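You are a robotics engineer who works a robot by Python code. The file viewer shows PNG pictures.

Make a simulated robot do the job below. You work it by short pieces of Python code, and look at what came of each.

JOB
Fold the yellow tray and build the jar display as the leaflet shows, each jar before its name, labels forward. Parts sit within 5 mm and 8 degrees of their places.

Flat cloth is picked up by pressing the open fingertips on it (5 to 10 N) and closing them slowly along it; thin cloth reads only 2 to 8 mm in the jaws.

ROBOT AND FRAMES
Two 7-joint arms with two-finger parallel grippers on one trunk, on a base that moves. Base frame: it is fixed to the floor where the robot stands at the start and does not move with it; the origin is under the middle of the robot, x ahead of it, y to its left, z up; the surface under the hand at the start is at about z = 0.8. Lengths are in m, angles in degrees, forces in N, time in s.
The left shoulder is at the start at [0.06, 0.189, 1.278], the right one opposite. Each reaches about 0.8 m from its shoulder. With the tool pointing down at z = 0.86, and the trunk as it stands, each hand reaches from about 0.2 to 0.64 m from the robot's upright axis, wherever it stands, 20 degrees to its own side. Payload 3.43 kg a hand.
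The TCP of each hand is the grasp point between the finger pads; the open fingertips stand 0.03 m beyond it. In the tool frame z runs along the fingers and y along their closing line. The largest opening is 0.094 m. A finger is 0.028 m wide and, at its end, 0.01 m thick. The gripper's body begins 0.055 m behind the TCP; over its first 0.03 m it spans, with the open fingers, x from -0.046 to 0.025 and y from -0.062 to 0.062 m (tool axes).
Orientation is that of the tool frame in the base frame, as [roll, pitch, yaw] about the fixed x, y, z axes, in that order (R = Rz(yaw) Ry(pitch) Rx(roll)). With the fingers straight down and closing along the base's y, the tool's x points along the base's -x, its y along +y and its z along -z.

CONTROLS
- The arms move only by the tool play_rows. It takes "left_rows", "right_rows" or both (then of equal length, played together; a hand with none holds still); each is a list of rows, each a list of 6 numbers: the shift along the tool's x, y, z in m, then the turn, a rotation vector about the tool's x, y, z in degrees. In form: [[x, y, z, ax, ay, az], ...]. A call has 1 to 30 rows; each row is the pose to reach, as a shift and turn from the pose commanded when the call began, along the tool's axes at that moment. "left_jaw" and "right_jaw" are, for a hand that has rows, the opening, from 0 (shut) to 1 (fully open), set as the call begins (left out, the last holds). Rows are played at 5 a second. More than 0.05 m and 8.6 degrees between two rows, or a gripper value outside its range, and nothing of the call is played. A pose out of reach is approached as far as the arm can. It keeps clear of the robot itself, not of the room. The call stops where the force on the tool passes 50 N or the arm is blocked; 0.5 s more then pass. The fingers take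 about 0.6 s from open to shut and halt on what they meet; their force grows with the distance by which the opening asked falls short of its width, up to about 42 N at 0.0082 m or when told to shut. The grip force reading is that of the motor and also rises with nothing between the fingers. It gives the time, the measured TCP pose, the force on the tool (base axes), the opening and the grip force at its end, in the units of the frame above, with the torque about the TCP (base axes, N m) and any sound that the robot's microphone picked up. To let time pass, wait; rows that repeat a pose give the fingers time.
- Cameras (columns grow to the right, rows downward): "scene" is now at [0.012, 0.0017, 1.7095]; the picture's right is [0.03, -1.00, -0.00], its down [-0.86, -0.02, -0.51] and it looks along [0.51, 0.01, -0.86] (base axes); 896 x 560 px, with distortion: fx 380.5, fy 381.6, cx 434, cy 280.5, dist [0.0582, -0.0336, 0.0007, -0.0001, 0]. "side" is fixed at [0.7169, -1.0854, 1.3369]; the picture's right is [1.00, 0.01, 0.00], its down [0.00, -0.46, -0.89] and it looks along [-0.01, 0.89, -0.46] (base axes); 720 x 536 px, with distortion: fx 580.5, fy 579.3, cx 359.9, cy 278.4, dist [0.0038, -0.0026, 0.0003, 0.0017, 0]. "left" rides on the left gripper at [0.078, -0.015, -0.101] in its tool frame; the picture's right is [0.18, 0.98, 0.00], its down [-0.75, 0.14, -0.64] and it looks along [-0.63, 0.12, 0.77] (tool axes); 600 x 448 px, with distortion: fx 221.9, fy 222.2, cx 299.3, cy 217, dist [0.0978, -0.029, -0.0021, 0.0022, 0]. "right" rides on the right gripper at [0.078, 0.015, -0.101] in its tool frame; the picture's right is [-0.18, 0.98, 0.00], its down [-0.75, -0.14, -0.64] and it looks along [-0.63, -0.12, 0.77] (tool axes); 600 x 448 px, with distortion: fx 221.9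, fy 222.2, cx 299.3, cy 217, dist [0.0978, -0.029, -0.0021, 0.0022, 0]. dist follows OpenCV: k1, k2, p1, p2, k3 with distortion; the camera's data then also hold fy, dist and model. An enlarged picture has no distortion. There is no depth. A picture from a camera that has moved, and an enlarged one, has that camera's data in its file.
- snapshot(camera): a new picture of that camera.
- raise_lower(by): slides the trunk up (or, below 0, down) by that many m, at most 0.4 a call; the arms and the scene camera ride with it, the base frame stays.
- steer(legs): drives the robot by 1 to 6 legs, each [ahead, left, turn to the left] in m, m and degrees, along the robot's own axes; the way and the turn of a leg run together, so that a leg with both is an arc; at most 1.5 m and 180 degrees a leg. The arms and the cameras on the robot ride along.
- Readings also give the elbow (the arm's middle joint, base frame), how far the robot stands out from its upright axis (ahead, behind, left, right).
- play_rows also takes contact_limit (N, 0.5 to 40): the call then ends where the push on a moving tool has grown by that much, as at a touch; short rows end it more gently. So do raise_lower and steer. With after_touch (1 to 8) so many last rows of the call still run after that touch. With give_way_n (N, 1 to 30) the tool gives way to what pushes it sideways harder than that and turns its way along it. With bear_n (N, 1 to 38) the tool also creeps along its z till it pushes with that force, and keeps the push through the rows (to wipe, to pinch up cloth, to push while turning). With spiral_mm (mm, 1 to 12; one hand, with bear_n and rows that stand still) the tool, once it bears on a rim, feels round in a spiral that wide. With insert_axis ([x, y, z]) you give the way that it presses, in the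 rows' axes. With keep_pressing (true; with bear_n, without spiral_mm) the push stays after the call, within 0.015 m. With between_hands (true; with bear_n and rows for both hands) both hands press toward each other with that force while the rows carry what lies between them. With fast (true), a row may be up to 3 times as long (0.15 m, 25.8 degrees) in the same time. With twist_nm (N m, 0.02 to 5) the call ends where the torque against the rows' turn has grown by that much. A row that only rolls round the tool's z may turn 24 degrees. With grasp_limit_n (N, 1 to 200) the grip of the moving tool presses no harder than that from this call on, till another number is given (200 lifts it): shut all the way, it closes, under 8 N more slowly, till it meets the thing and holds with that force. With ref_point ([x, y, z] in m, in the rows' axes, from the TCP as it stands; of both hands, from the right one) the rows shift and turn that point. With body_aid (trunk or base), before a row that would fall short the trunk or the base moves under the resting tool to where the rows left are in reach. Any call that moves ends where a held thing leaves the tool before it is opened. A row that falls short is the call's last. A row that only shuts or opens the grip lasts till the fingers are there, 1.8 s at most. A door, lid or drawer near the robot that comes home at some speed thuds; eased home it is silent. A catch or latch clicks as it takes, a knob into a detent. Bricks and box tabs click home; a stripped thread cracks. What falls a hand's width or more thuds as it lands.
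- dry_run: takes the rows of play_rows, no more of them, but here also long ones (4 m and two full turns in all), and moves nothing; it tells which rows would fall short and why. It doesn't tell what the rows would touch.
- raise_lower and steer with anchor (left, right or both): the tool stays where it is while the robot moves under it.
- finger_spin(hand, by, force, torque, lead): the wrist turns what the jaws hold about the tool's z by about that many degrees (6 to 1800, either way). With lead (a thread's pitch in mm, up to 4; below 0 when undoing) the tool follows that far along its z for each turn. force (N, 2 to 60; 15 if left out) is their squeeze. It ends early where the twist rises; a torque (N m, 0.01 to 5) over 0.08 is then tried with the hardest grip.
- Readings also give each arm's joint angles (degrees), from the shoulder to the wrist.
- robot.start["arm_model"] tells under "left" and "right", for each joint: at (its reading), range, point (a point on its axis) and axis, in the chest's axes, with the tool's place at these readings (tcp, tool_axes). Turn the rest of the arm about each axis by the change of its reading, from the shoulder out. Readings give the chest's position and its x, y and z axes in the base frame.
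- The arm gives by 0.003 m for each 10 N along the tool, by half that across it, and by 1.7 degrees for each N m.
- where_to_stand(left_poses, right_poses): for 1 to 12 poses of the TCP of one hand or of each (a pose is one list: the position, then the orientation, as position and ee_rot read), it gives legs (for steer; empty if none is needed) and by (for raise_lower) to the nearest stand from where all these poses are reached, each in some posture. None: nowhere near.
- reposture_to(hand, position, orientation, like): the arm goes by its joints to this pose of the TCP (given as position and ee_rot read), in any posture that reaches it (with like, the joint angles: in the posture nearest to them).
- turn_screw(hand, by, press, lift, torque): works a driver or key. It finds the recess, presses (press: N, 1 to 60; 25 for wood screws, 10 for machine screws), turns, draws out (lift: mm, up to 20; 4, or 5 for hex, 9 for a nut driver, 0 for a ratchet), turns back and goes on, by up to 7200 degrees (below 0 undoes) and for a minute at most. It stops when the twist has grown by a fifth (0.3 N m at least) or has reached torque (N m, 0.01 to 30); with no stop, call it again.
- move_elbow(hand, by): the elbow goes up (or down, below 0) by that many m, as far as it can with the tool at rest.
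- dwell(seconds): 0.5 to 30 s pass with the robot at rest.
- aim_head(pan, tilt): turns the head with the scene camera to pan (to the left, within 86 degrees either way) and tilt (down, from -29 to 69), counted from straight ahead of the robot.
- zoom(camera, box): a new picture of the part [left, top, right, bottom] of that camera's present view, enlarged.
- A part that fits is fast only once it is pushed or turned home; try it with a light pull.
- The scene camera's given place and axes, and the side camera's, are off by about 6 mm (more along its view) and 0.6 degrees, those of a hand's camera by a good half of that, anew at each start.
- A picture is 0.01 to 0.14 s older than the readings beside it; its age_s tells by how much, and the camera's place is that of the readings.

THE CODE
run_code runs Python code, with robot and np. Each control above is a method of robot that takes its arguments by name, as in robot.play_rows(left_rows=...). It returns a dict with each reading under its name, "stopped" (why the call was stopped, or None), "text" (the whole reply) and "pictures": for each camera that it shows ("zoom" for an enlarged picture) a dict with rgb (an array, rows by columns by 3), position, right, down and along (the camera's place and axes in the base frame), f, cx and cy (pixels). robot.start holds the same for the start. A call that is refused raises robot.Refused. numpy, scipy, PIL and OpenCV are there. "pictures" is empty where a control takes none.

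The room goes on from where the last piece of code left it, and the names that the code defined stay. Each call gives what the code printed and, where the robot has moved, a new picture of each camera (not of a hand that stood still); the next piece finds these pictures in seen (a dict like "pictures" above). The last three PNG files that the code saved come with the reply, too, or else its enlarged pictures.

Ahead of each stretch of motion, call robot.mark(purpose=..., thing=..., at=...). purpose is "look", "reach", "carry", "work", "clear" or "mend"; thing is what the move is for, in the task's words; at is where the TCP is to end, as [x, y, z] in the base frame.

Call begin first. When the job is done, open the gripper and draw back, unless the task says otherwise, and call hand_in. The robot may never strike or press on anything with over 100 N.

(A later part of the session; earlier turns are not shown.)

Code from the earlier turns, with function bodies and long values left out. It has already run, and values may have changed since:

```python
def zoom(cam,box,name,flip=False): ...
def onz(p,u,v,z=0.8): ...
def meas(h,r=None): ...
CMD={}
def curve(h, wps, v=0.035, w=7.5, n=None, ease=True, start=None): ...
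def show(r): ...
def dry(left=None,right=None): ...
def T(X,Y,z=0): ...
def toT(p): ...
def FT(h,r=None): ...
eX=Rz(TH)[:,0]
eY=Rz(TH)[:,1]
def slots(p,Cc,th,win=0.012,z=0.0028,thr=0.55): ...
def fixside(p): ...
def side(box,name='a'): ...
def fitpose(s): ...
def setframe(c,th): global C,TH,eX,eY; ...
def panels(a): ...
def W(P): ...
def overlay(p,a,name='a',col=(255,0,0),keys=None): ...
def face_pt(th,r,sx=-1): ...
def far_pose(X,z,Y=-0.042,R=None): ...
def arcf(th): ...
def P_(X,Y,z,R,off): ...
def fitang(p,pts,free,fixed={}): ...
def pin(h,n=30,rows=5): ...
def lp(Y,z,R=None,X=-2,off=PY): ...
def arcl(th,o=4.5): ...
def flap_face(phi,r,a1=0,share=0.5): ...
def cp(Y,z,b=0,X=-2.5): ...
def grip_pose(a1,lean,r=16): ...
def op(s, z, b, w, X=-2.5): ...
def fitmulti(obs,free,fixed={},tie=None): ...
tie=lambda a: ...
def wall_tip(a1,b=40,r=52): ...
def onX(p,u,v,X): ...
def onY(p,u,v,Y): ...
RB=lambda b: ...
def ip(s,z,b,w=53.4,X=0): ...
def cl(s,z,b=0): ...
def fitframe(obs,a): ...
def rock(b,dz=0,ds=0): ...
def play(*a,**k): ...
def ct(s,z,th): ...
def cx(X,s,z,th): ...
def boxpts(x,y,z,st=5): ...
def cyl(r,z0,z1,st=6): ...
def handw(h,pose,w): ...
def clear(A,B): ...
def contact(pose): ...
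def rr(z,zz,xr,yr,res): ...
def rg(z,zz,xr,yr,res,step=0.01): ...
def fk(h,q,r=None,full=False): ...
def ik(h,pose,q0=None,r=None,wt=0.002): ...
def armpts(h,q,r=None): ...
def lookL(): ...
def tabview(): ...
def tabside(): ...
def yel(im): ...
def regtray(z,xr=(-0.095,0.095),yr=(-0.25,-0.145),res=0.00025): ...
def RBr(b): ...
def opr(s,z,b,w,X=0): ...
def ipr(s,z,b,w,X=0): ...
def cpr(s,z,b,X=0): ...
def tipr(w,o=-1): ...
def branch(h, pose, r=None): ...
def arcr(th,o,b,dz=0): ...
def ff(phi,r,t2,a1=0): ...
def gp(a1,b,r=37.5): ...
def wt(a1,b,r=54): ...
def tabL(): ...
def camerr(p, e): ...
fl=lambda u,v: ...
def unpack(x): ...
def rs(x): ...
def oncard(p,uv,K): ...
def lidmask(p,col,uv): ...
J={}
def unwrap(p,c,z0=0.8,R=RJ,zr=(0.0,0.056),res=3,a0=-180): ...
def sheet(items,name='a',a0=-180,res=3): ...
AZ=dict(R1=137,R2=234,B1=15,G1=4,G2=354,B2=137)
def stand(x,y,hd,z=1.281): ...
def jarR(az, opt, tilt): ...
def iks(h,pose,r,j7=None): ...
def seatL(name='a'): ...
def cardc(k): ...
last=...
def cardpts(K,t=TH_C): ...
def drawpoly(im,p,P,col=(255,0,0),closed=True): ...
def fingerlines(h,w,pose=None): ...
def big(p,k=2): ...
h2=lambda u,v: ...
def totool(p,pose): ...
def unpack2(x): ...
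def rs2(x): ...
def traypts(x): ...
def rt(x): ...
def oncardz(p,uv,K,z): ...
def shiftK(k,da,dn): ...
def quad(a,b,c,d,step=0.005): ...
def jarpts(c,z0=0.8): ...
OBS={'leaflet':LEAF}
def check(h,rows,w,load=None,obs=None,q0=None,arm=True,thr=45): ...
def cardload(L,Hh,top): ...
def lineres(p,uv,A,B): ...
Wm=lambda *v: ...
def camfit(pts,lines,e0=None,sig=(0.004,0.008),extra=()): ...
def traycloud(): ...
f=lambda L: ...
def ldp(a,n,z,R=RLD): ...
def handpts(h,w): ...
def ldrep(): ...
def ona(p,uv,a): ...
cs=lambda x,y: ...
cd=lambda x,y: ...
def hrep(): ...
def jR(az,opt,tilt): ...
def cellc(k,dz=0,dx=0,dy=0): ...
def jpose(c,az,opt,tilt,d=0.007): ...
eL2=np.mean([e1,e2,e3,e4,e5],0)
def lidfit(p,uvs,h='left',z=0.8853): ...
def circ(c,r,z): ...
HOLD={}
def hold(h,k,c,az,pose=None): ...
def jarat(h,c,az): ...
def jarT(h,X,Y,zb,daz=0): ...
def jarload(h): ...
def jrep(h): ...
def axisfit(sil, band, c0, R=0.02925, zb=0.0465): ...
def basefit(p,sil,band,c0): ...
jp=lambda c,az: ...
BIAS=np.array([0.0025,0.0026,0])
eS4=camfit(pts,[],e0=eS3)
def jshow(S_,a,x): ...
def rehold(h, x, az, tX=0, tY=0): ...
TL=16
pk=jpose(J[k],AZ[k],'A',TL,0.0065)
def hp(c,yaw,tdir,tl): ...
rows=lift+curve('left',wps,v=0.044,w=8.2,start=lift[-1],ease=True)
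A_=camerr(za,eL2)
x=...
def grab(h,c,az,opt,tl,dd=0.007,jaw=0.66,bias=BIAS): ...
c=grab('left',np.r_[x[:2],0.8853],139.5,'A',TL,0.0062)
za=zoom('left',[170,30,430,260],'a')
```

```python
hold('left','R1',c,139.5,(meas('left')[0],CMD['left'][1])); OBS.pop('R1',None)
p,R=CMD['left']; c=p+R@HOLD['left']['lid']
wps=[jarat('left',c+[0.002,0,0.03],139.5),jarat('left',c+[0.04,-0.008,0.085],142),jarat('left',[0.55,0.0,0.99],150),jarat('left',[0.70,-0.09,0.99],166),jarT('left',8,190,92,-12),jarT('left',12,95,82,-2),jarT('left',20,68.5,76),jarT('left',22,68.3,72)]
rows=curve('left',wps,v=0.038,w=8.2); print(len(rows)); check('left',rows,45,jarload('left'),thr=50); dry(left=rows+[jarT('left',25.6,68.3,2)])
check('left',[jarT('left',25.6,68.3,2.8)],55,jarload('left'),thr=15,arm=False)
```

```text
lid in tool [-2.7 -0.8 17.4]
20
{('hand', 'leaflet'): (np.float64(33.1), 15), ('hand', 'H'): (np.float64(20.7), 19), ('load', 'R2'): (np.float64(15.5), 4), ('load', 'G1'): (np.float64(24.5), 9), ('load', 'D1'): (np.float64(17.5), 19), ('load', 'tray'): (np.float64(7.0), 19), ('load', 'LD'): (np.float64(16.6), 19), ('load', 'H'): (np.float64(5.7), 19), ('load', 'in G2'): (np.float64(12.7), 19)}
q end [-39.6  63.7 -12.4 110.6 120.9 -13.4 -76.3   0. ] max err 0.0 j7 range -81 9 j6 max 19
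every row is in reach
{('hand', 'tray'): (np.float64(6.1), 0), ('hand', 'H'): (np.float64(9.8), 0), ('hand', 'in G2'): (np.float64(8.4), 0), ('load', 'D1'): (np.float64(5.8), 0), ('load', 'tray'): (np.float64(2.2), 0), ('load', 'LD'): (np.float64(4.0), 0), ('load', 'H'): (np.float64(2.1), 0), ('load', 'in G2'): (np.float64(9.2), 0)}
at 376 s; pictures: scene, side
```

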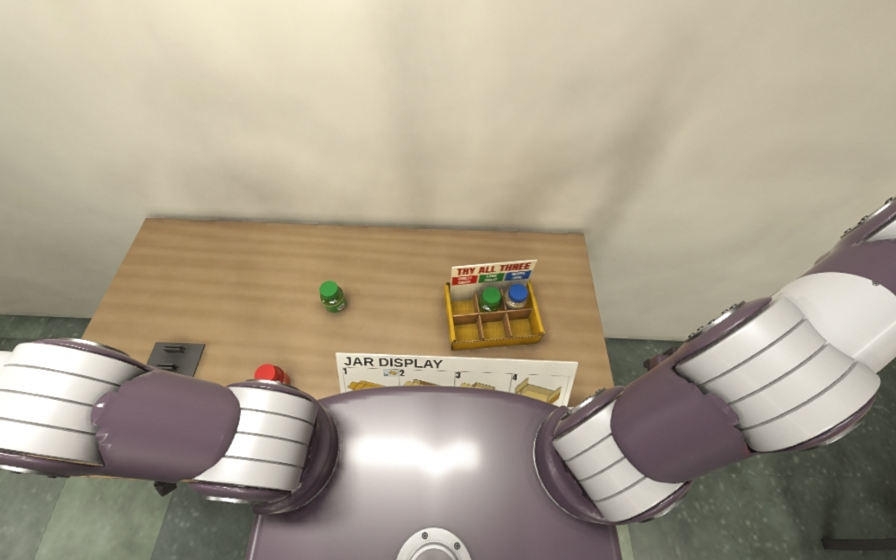

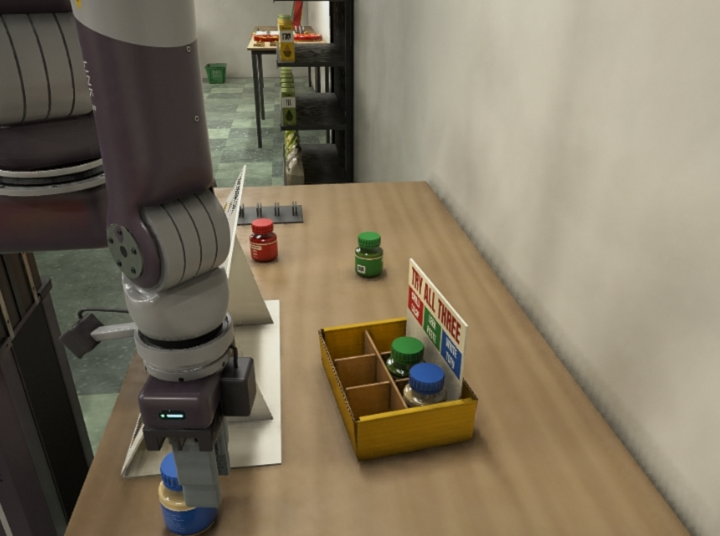

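```python
wps=[jarat('left',c+[0.001,0,0.035],139.5),jarat('left',c+[0.035,-0.012,0.095],141),jarat('left',[0.55,-0.005,0.995],148),jarat('left',[0.71,-0.08,0.995],160),jarT('left',22,200,92,-20),jarT('left',14,105,82,-5),jarT('left',20,69,76),jarT('left',22,68.3,72)]
rows=curve('left',wps,v=0.036,w=8.2); print(len(rows)); check('left',rows,45,jarload('left'),thr=50); dry(left=rows+[jarT('left',25.6,68.3,2)])
robot.mark(purpose='carry',thing='red chilli crisp jar',at=[float(x) for x in jarT('left',25.6,68.3,2.8)[0]])
r=play(left=rows); lid,bot=jrep('left'); print(r['left_joint angles'])
zs=zoom('scene',[425,250,535,345],'b'); a=side([325,250,485,410],'a'); za=zoom('left',[130,0,470,260],'c')
```

```text
21
{('hand', 'leaflet'): (np.float64(42.5), 16), ('hand', 'H'): (np.float64(20.7), 20), ('load', 'R2'): (np.float64(22.8), 4), ('load', 'G1'): (np.float64(24.9), 10), ('load', 'D1'): (np.float64(17.5), 20), ('load', 'tray'): (np.float64(7.0), 20), ('load', 'LD'): (np.float64(16.6), 20), ('load', 'H'): (np.float64(5.7), 20), ('load', 'in G2'): (np.float64(12.7), 20)}
q end [-39.6  63.8 -12.6 110.7 120.9 -13.4 -76.3   0. ] max err 0.0 j7 range -81 24 j6 max 19
every row is in reach
t 381.5 stopped: None
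  left [ 0.7489 -0.3447  0.9697] [-179.9, 16.3, -164.1] F [0.3, -0.1, -1.7] T [0.02, 0.01, 0.0] open 0.045 grip 24.6
  right [ 0.5863 -0.7256  0.9775] [-179.9, 0.0, 179.9] F [0.6, 0.1, 0.3] T [-0.03, 0.0, -0.04] open 0.0245 grip 0.0
  > left joints allow a turn about the tool's z of: [100.0, -250.0]
  > stops so far: 2, the hardest at 65 N
lid [ 22.9  67.3 153.7] bottom [23.4 67.2 68.4] az 0.0 F [ 0.3 -0.2 -1.7] None
[-39.7, 63.1, -12.0, 111.6, 115.7, -13.0, -70.9]
at 382 s; pictures: scene, left, side, b.png, a.png, c.png
```

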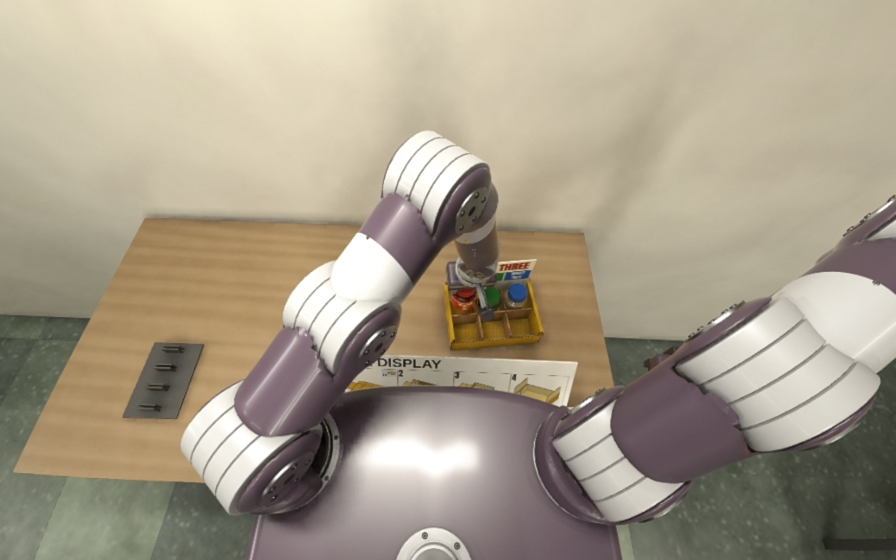

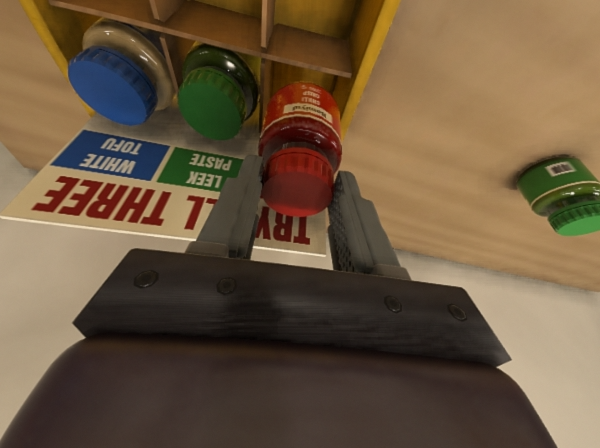

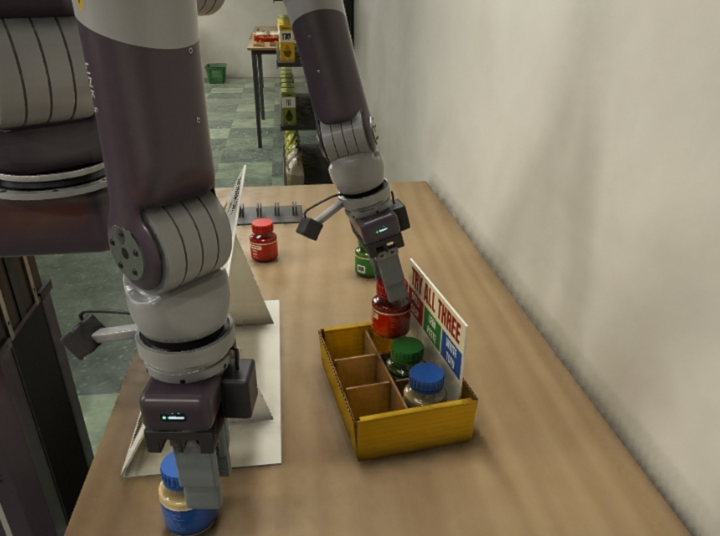

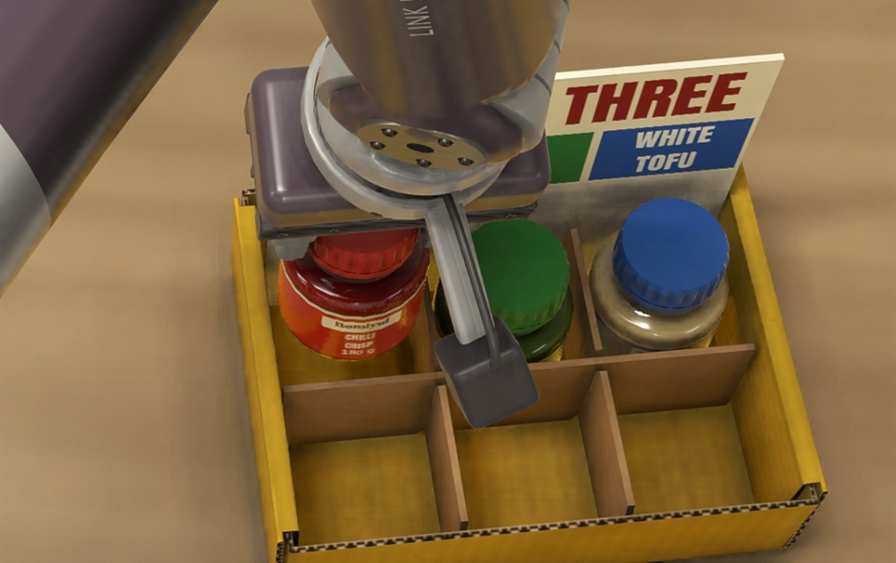

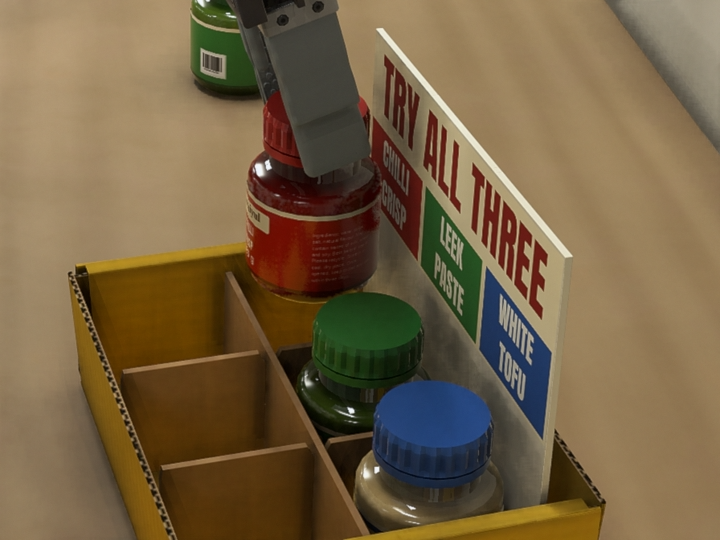

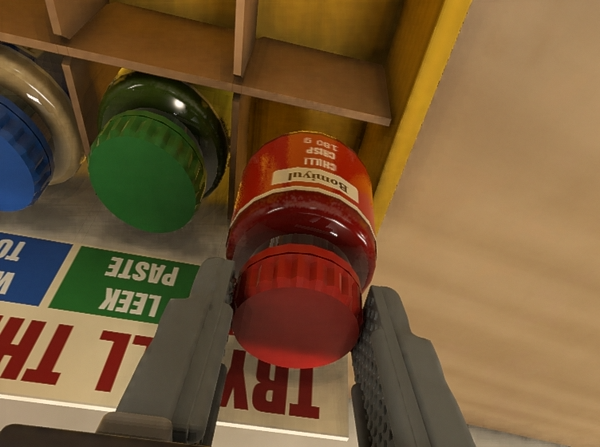

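```python
G=[((284,389),(229,273)),((599,350),(329,440)),((463,521),(123,372)),((630,506),(161,468))]
pts=[]
for s,d in G:
    X=toT(onz(a,*d,0.8556))*1000; pts.append((zs,s,tuple(X))); print(np.round(X,1))
eS5=camfit(pts,[],e0=eS4); S_=camerr(zs,eS5)
x=axisfit([(a,(247,195)),(a,(380,203)),(S_,(279,285)),(S_,(429,270))],[(a,(315,219)),(a,(262,205)),(a,(365,208)),(S_,(360,314)),(S_,(305,298)),(S_,(410,297))],bot)
sheet([('scene',unwrap(S_,x,x[2],a0=60)),('side',unwrap(a,x,x[2],a0=60))],'c',a0=60)
jshow(S_,a,x)
```

```text
[-8.  99.7 55.6]
[ -2.7 -31.2  55.6]
[-72.3  35.7  55.6]
[-72.2 -31.6  55.6]
e [-0.6 -1.  -3. ] [-0.6   0.03  0.  ] res [ 0.8 -0.7 -1.8 -0.3  0.6  0.5  0.4  0.5]
axis [21.8 70.1 67.9] res [ 0.  -0.4  0.   0.2  0.3  0.2 -0.2 -0.9  0.1 -0.4 -0.1]
at 382 s; pictures: c.png, b.png
```

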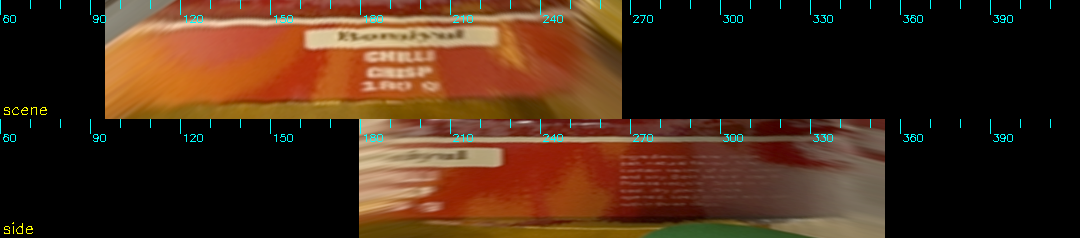

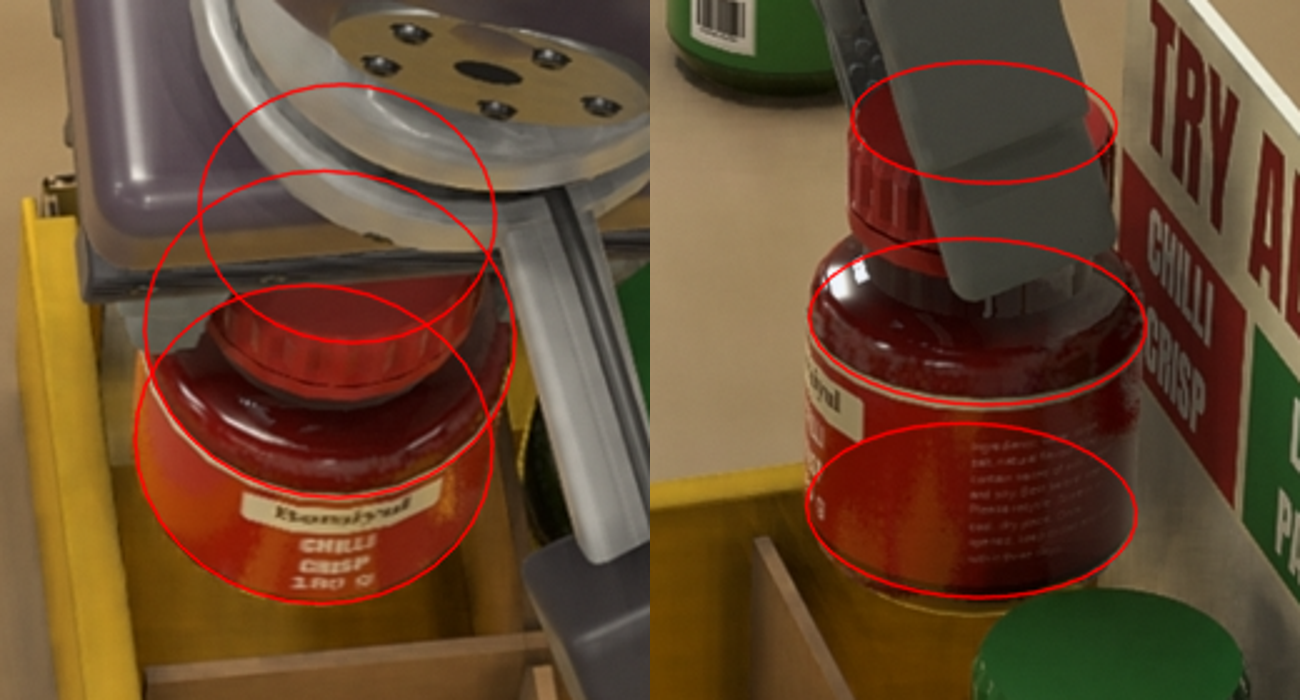

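```python
rehold('left',x,194.4,-0.2)
rows=[jarT('left',24,69.4,66,-0.6),jarT('left',25.3,69.1,63)]+[jarT('left',25.4,69.0,z) for z in (59,54,49,44,39,34,29,24,19,14,10,7,5,3,1,-1)]
check('left',rows,55,jarload('left'),thr=15,arm=False)
r=play(left=rows,contact_limit=4); lid,bot=jrep('left'); print(r['left_joint angles'])
zs=zoom('scene',[425,250,535,345],'b'); a=side([325,250,485,410],'a')
```

```text
lid in tool [-1.2  1.  21.3]
{('hand', 'tray'): (np.float64(6.5), 17), ('hand', 'H'): (np.float64(8.7), 16), ('hand', 'in G2'): (np.float64(7.0), 13), ('load', 'D1'): (np.float64(6.4), 12), ('load', 'tray'): (np.float64(1.4), 0), ('load', 'LD'): (np.float64(3.9), 5), ('load', 'H'): (np.float64(2.5), 17), ('load', 'in G2'): (np.float64(9.8), 13)}
t 385.9 stopped: stopped in row 18 (left hand): the force on the tool changed by as much as was asked; the commanded pose now lies on the row's line, as far along as the tool got
  left [ 0.7515 -0.3452  0.9034] [-180.0, 16.2, -162.8] F [-0.2, 0.6, -1.1] T [0.01, 0.02, 0.01] open 0.045 grip 24.8
  right [ 0.5863 -0.7257  0.9774] [-180.0, 0.0, 179.9] F [-0.3, 0.1, 0.2] T [-0.01, -0.03, -0.02] open 0.0245 grip 0.0
  > left joints allow a turn about the tool's z of: [120.0, -280.0]
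  > stops so far: 2, the hardest at 65 N
  > stopped in row 18 (left hand): the force on the tool changed by as much as was asked; the commanded pose now lies on the row's line, as far along as the tool got
lid [24.8 68.2 83.3] bottom [25.4 68.2 -2. ] az -0.1 F [-0.   0.6 -1.1] stopped in row 18 (left hand): the force on the tool changed by as much as was asked; the commanded pose now lies on the row's line, as far along as the tool got
[-39.6, 72.6, -8.7, 102.7, 100.5, -12.1, -54.0]
at 386 s; pictures: scene, left, side, b.png, a.png
```

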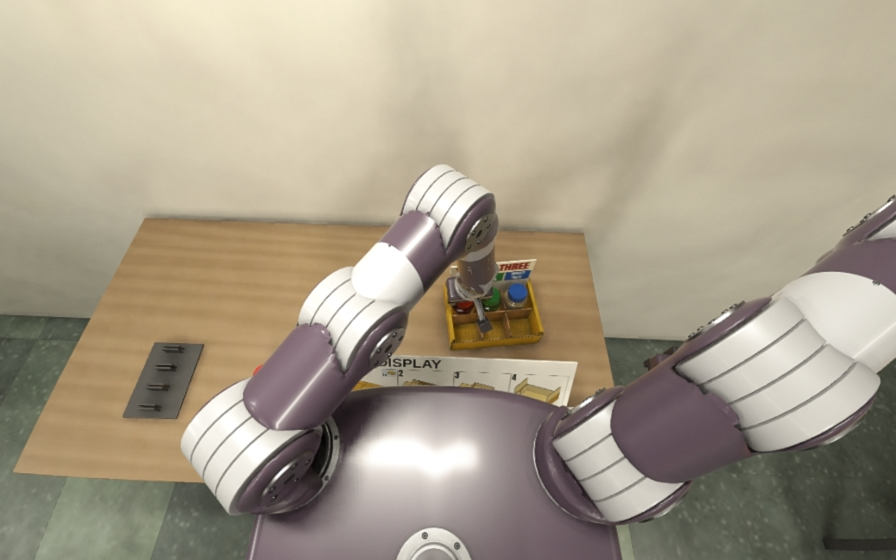

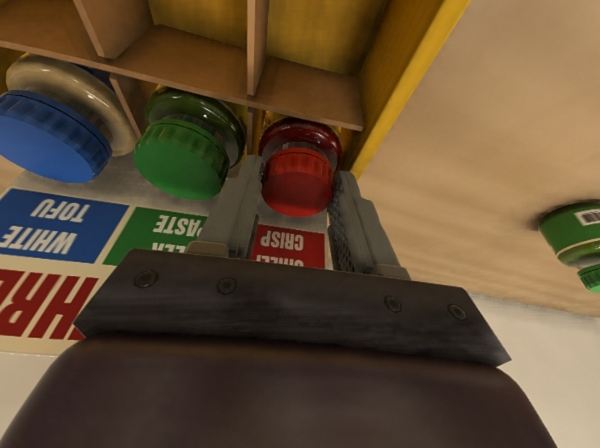

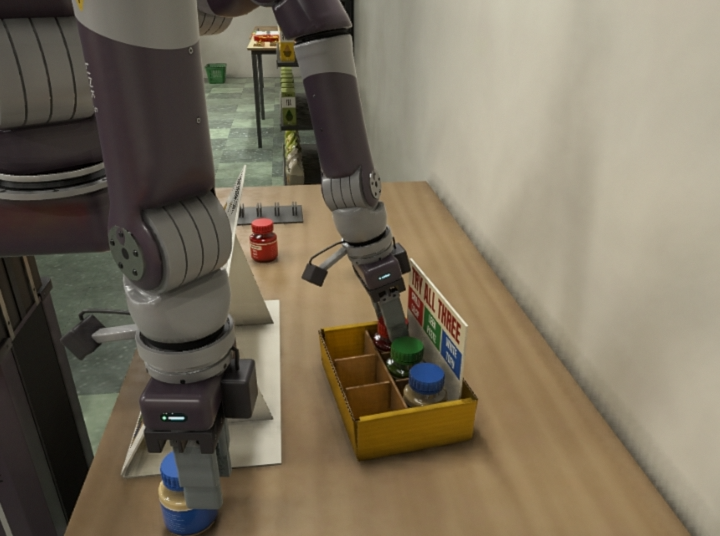

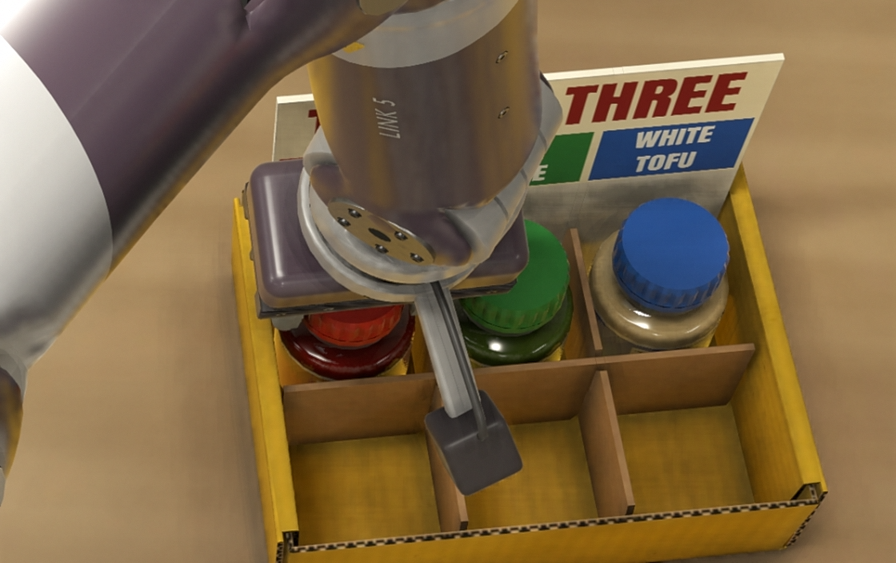

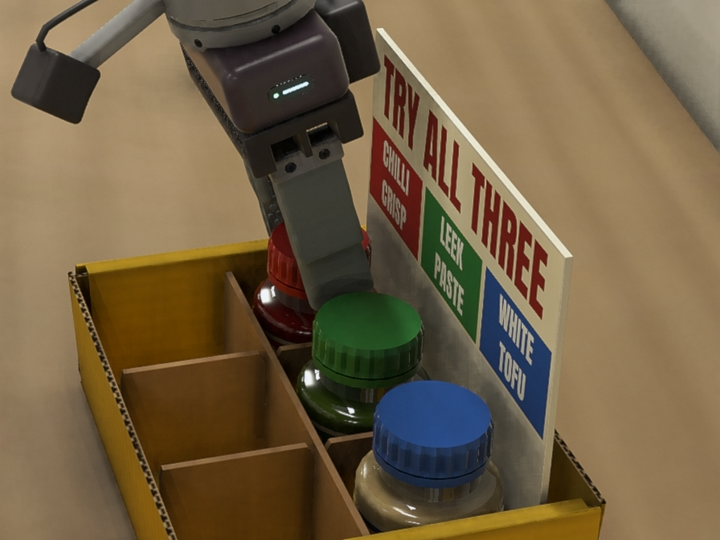

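```python
OBS['in R1']=jarpts(T(0.025,0.068),0.8028)
q=jarT('left',25.4,69.0,-1.5); CMD['left']=q
p0,R0_=CMD['left']
robot.mark(purpose='clear',thing='red chilli crisp jar',at=[float(x) for x in p0+[0,0,0.04]])
r=play(left=[CMD['left']],left_jaw=0.585,quiet=True); print(r['left_opening'])
k='R2'; pk=jpose(J[k],AZ[k],'D',0)
lift=[(p0+[0,0,z]-eX*z*0.12,R0_) for z in (0.010,0.028)]
wps=[(p0-eX*0.008+eY*0.014+[0,0,0.048],R0_),hp(T(0.015,0.19,0.14),0,190,14),hp([0.675,-0.08,0.945],-15,185,10),hp([0.57,0.025,0.935],-27,190,4),(pk[0]+[0.006,-0.002,0.038],pk[1]),(pk[0]+[0,0,0.024],pk[1])]
rows=lift+curve('left',wps,v=0.042,w=8.2,start=lift[-1],ease=True)
print(len(rows)); check('left',rows+[pk],58); dry(left=rows+[pk])
qq=np.array(last['left_joint angles'])
for t in rows+[pk]:
    qq,e=ik('left',t,qq); print(np.round(qq).astype(int),end=' ')
```

```text
0.0552
16
{('hand', 'leaflet'): (np.float64(33.6), 7), ('hand', 'R2'): (np.float64(6.7), 16), ('hand', 'D1'): (np.float64(25.7), 0), ('hand', 'tray'): (np.float64(16.0), 0), ('hand', 'LD'): (np.float64(32.1), 0), ('hand', 'H'): (np.float64(12.9), 0), ('hand', 'in G2'): (np.float64(5.7), 0), ('hand', 'in R1'): (np.float64(6.8), 0), ('arm', 'H'): (np.float64(40.5), 0)}
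q end [ 45.7  19.3  75.5  81.7   1.1   3.6 -87.9   0. ] max err 0.0 j7 range -88 -38 j6 max 12
every row is in reach
[-39  71  -9 104 105 -12 -59] [-40  69 -10 106 109 -12 -63] [-39  64  -9 111 105 -12 -60] [-35  55   4 111  82 -10 -46] [-28  42  24 105  62  -8 -38] [-21  32  39 101  49  -7 -38] [-14  25  48  97  40  -4 -40] [ -6  20  55  94  33  -1 -46] [  2  16  61  90  29   2 -53] [  9  13  65  89  25   5 -60] [ 17  11  68  88  22   7 -68] [ 25   9  71  87  19   8 -76] [ 32   8  72  88  15   8 -82] [ 40   9  73  89   9   8 -87] [ 45  11  73  88   1   7 -86] [ 46  14  74  86   1   6 -87] [ 46  19  76  82   1   4 -88]
at 387 s; pictures: scene, left, side
```

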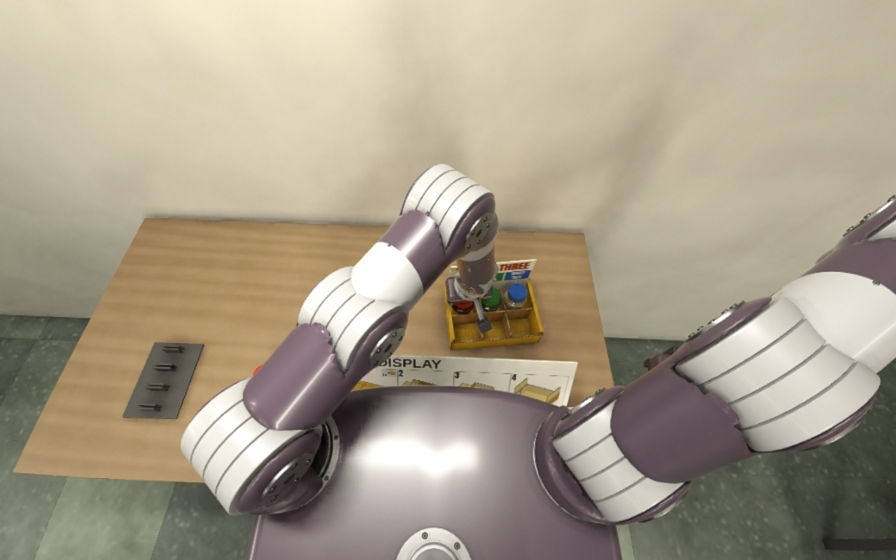

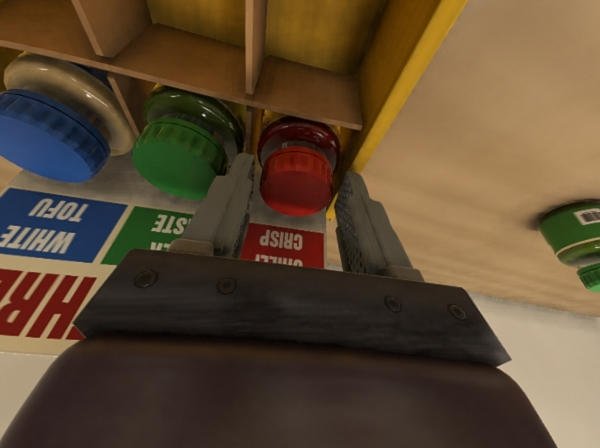

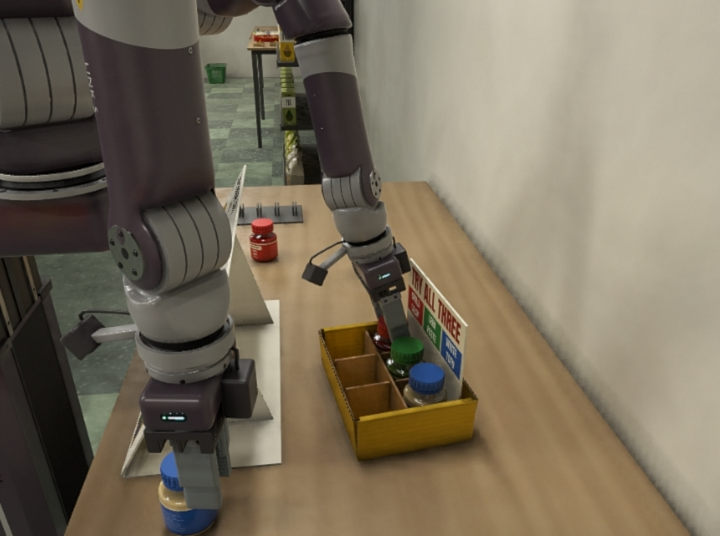

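```python
wps[2]=hp([0.685,-0.075,0.945],-17,185,10)
rows=lift+curve('left',wps,v=0.036,w=8.2,start=lift[-1],ease=True); check('left',rows,58)
robot.mark(purpose='reach',thing='red chilli crisp jar',at=[float(x) for x in pk[0]])
r=play(left=rows); print((meas('left')[0]-CMD['left'][0])*1000, r['left_joint angles'])
za=zoom('left',[170,30,430,260],'a'); zs=zoom('scene',[430,240,560,360],'b'); a=side([230,190,310,275],'c')
```

```text
{('hand', 'leaflet'): (np.float64(37.5), 6), ('hand', 'R2'): (np.float64(11.5), 18), ('hand', 'D1'): (np.float64(25.7), 0), ('hand', 'tray'): (np.float64(16.0), 0), ('hand', 'LD'): (np.float64(32.1), 0), ('hand', 'H'): (np.float64(12.9), 0), ('hand', 'in G2'): (np.float64(5.7), 0), ('hand', 'in R1'): (np.float64(6.8), 0), ('arm', 'H'): (np.float64(40.5), 0)}
q end [ 45.8  13.3  75.3  85.3   0.7   6.1 -87.4   0. ] max err 0.0 j7 range -87 -33 j6 max 12
t 391.5 stopped: None
  left [0.4966 0.0541 0.9215] [179.7, 0.3, 148.1] F [-0.5, 0.2, -0.3] T [-0.02, 0.01, 0.03] open 0.0552 grip 0.1
  right [ 0.5845 -0.7248  0.9774] [-179.9, 0.0, 179.9] F [-0.4, -0.6, -0.2] T [0.0, -0.02, -0.01] open 0.0245 grip 0.1
  > left joints allow a turn about the tool's z of: [250.0, -250.0]
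  > stops so far: 2, the hardest at 65 N
[-0.2 -1.9 -2.8] [45.6, 35.6, 43.5, 108.0, -2.5, -7.3, -84.0]
at 392 s; pictures: scene, left, side, a.png, b.png, c.png
```

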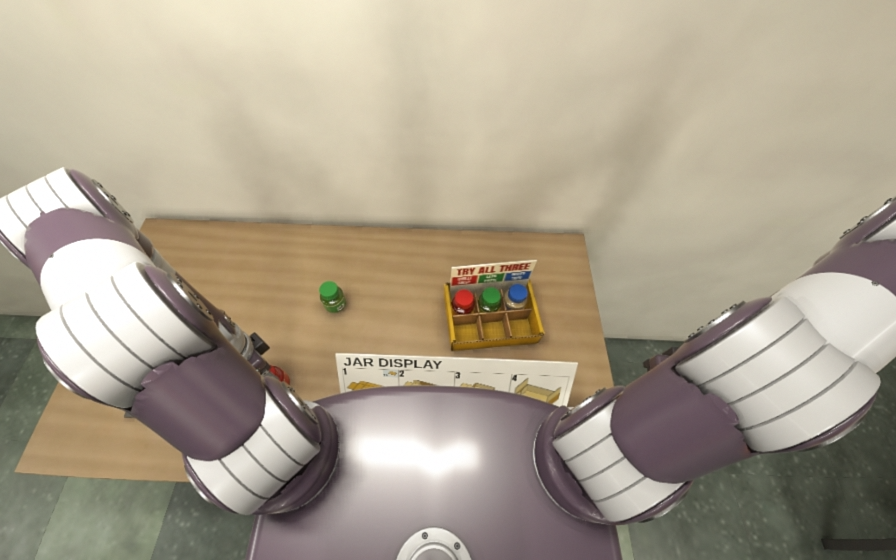

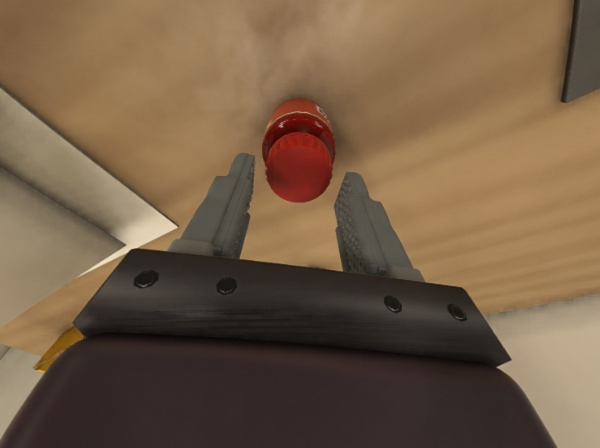

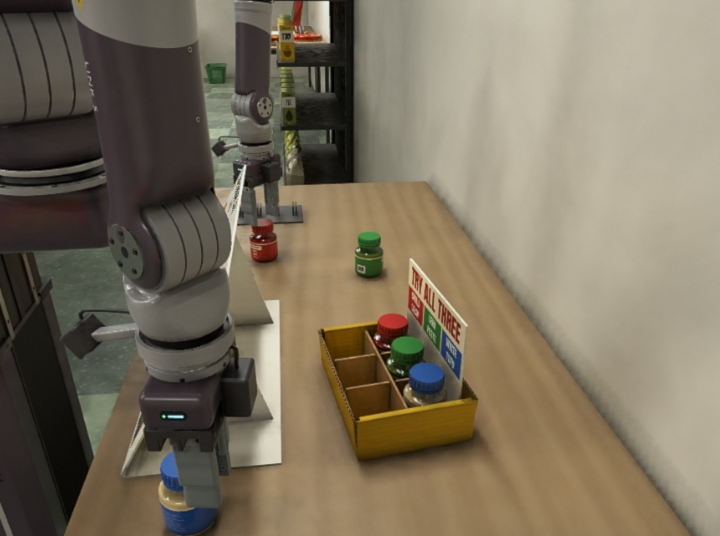

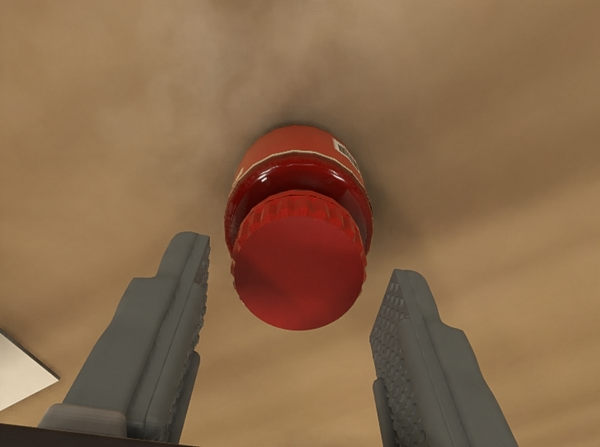

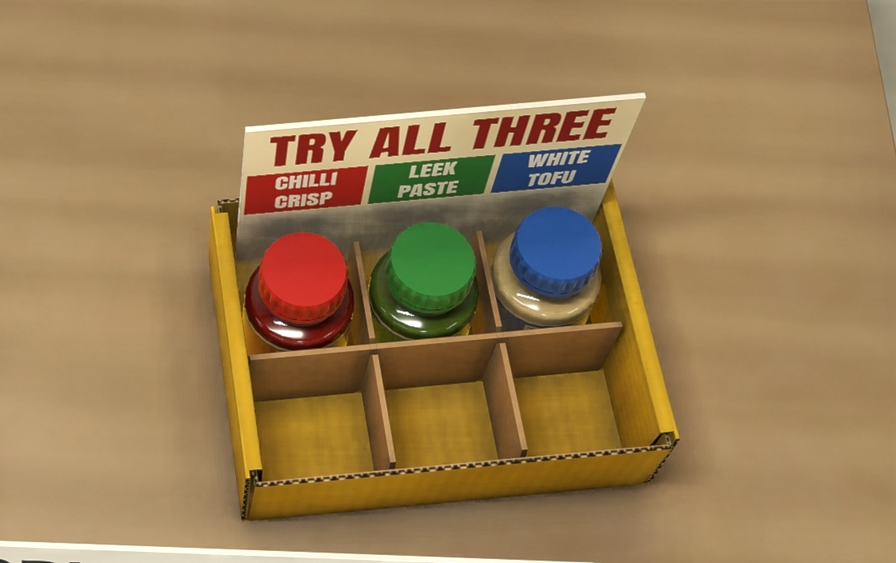

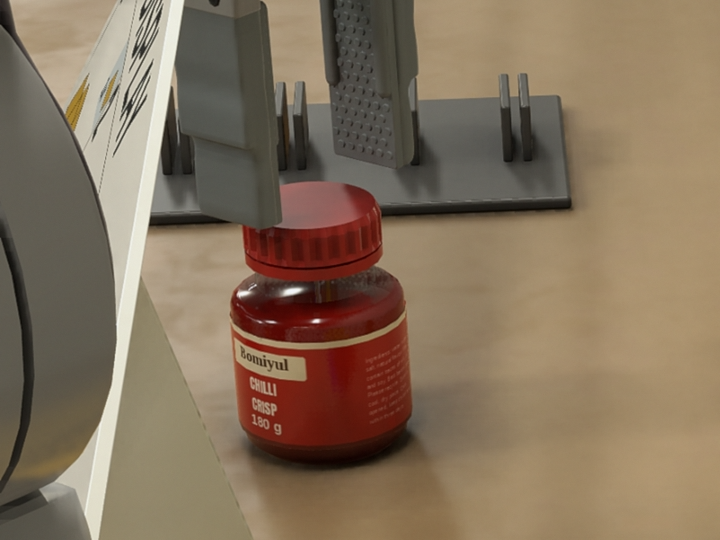

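```python
A_=camerr(za,eL2)
c=lidfit(A_,[(299,216),(233,272),(364,275),(299,331),(253,232),(345,234),(253,314),(345,315)])
c=grab('left',c,238,'D',0,0.007)
if c is not None:
    hold('left','R2',c,238,(meas('left')[0],CMD['left'][1])); OBS.pop('R2',None)
    p,R=CMD['left']; c=p+R@HOLD['left']['lid']
    wps=[jarat('left',c+[0.002,0,0.03],238),jarat('left',c+[0.04,-0.025,0.07],234),jarat('left',[0.615,-0.07,0.97],222),jarT('left',-38,200,86,10),jarT('left',-43,100,80,1),jarT('left',-42.5,69.5,74),jarT('left',-42.5,69,71)]
    rows=curve('left',wps,v=0.036,w=8.2); print(len(rows)); check('left',rows,45,jarload('left'),thr=50); dry(left=rows+[jarT('left',-41,69,2)])
```

```text
lid [0.4956 0.0581 0.8853] r 21.7 res [-0.   0.2  0.  -0.1  0.1 -0.2 -0.2  0.3] in tool [ 3.1  2.7 36.2]
move [ -0.2   0.5 -21.2]
left over [0.5 1.  1.1] [ 0.0832 -0.4394  0.7   ]
t 393.7 stopped: None
  left [0.4958 0.0575 0.9022] [179.8, 0.2, 148.0] F [-0.6, 0.5, 1.9] T [0.01, 0.06, 0.0] open 0.0451 grip 24.3
  right [ 0.5845 -0.7247  0.9774] [-179.9, 0.0, 179.9] F [0.9, 0.3, 0.6] T [0.0, -0.01, 0.01] open 0.0245 grip 0.1
  > left joints allow a turn about the tool's z of: [250.0, -250.0]
  > stops so far: 2, the hardest at 65 N
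lid in tool [-2.  -2.2 16.9]
16
{('load', 'D1'): (np.float64(16.7), 15), ('load', 'tray'): (np.float64(5.9), 15), ('load', 'LD'): (np.float64(16.6), 15), ('load', 'in G2'): (np.float64(38.3), 15), ('load', 'in R1'): (np.float64(12.4), 15)}
q end [-39.2  43.5  25.2  89.    0.   22.3 -44.    0. ] max err 0.0 j7 range -86 -44 j6 max 22
every row is in reach
at 394 s; pictures: scene, left, side
```

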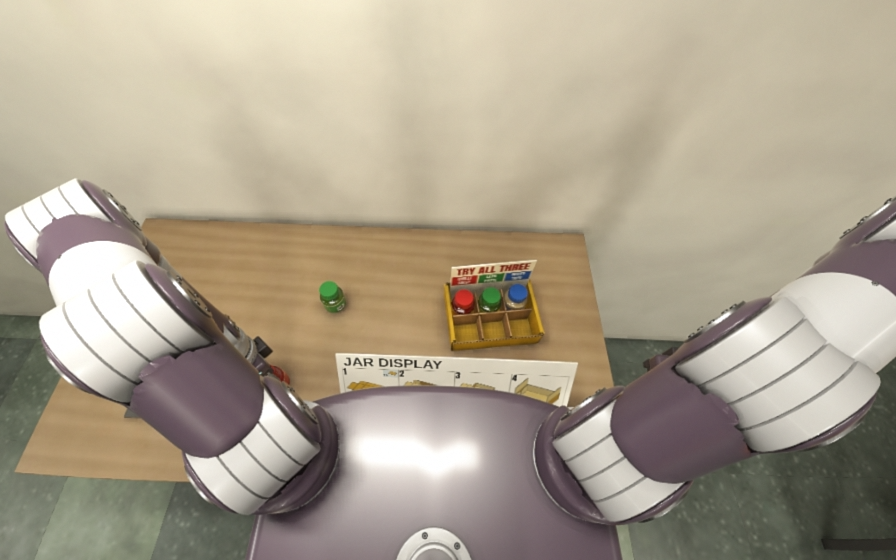

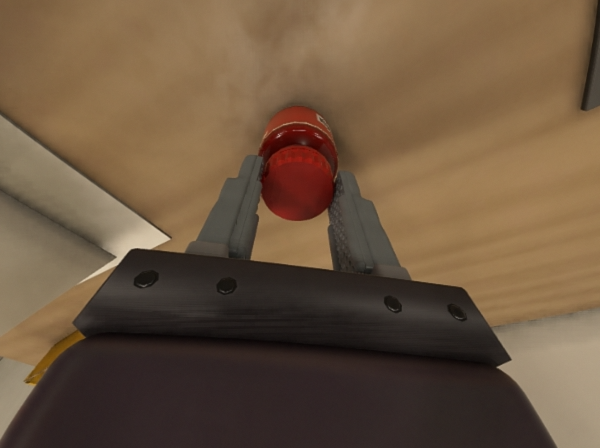

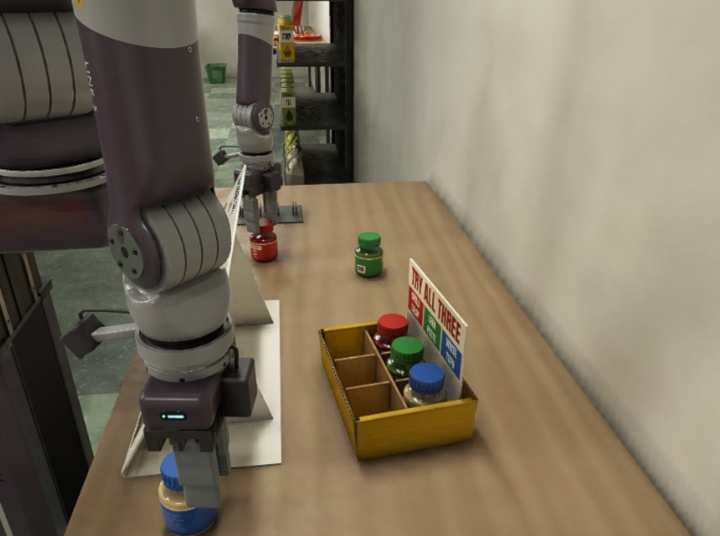

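```python
HOLD['left']['lid']=np.array([-0.001,0,0.0185]); c=p+R@HOLD['left']['lid']
wps=[jarat('left',c+[0.002,0,0.03],238),jarat('left',c+[0.04,-0.025,0.07],234),jarat('left',[0.615,-0.07,0.97],222),jarT('left',-38,200,86,10),jarT('left',-43,100,80,1),jarT('left',-42.5,69,75),jarT('left',-42,68.3,71)]
rows=curve('left',wps,v=0.036,w=8.2)
robot.mark(purpose='carry',thing='red chilli crisp jar',at=[float(x) for x in jarT('left',-41.5,68.3,2.8)[0]])
r=play(left=rows); lid,bot=jrep('left')
zs=zoom('scene',[425,265,535,360],'b'); a=side([305,260,465,420],'a'); za=zoom('left',[130,0,470,260],'c')
```

```text
t 397.9 stopped: None
  left [ 0.6902 -0.3602  0.9722] [179.5, 0.2, 105.8] F [-0.1, 0.9, -1.6] T [-0.03, 0.0, 0.01] open 0.0451 grip 24.5
  right [ 0.5857 -0.7244  0.9791] [-180.0, 0.0, 179.9] F [1.2, 0.6, 0.8] T [0.01, 0.0, 0.01] open 0.0245 grip 0.0
  > left joints allow a turn about the tool's z of: [130.0, -210.0]
  > stops so far: 2, the hardest at 65 N
lid [-45.1  68.2 153.7] bottom [-44.4  67.9  68.4] az -0.0 F [ 0.1  0.9 -1.6] None
at 398 s; pictures: scene, left, side, b.png, a.png, c.png
```

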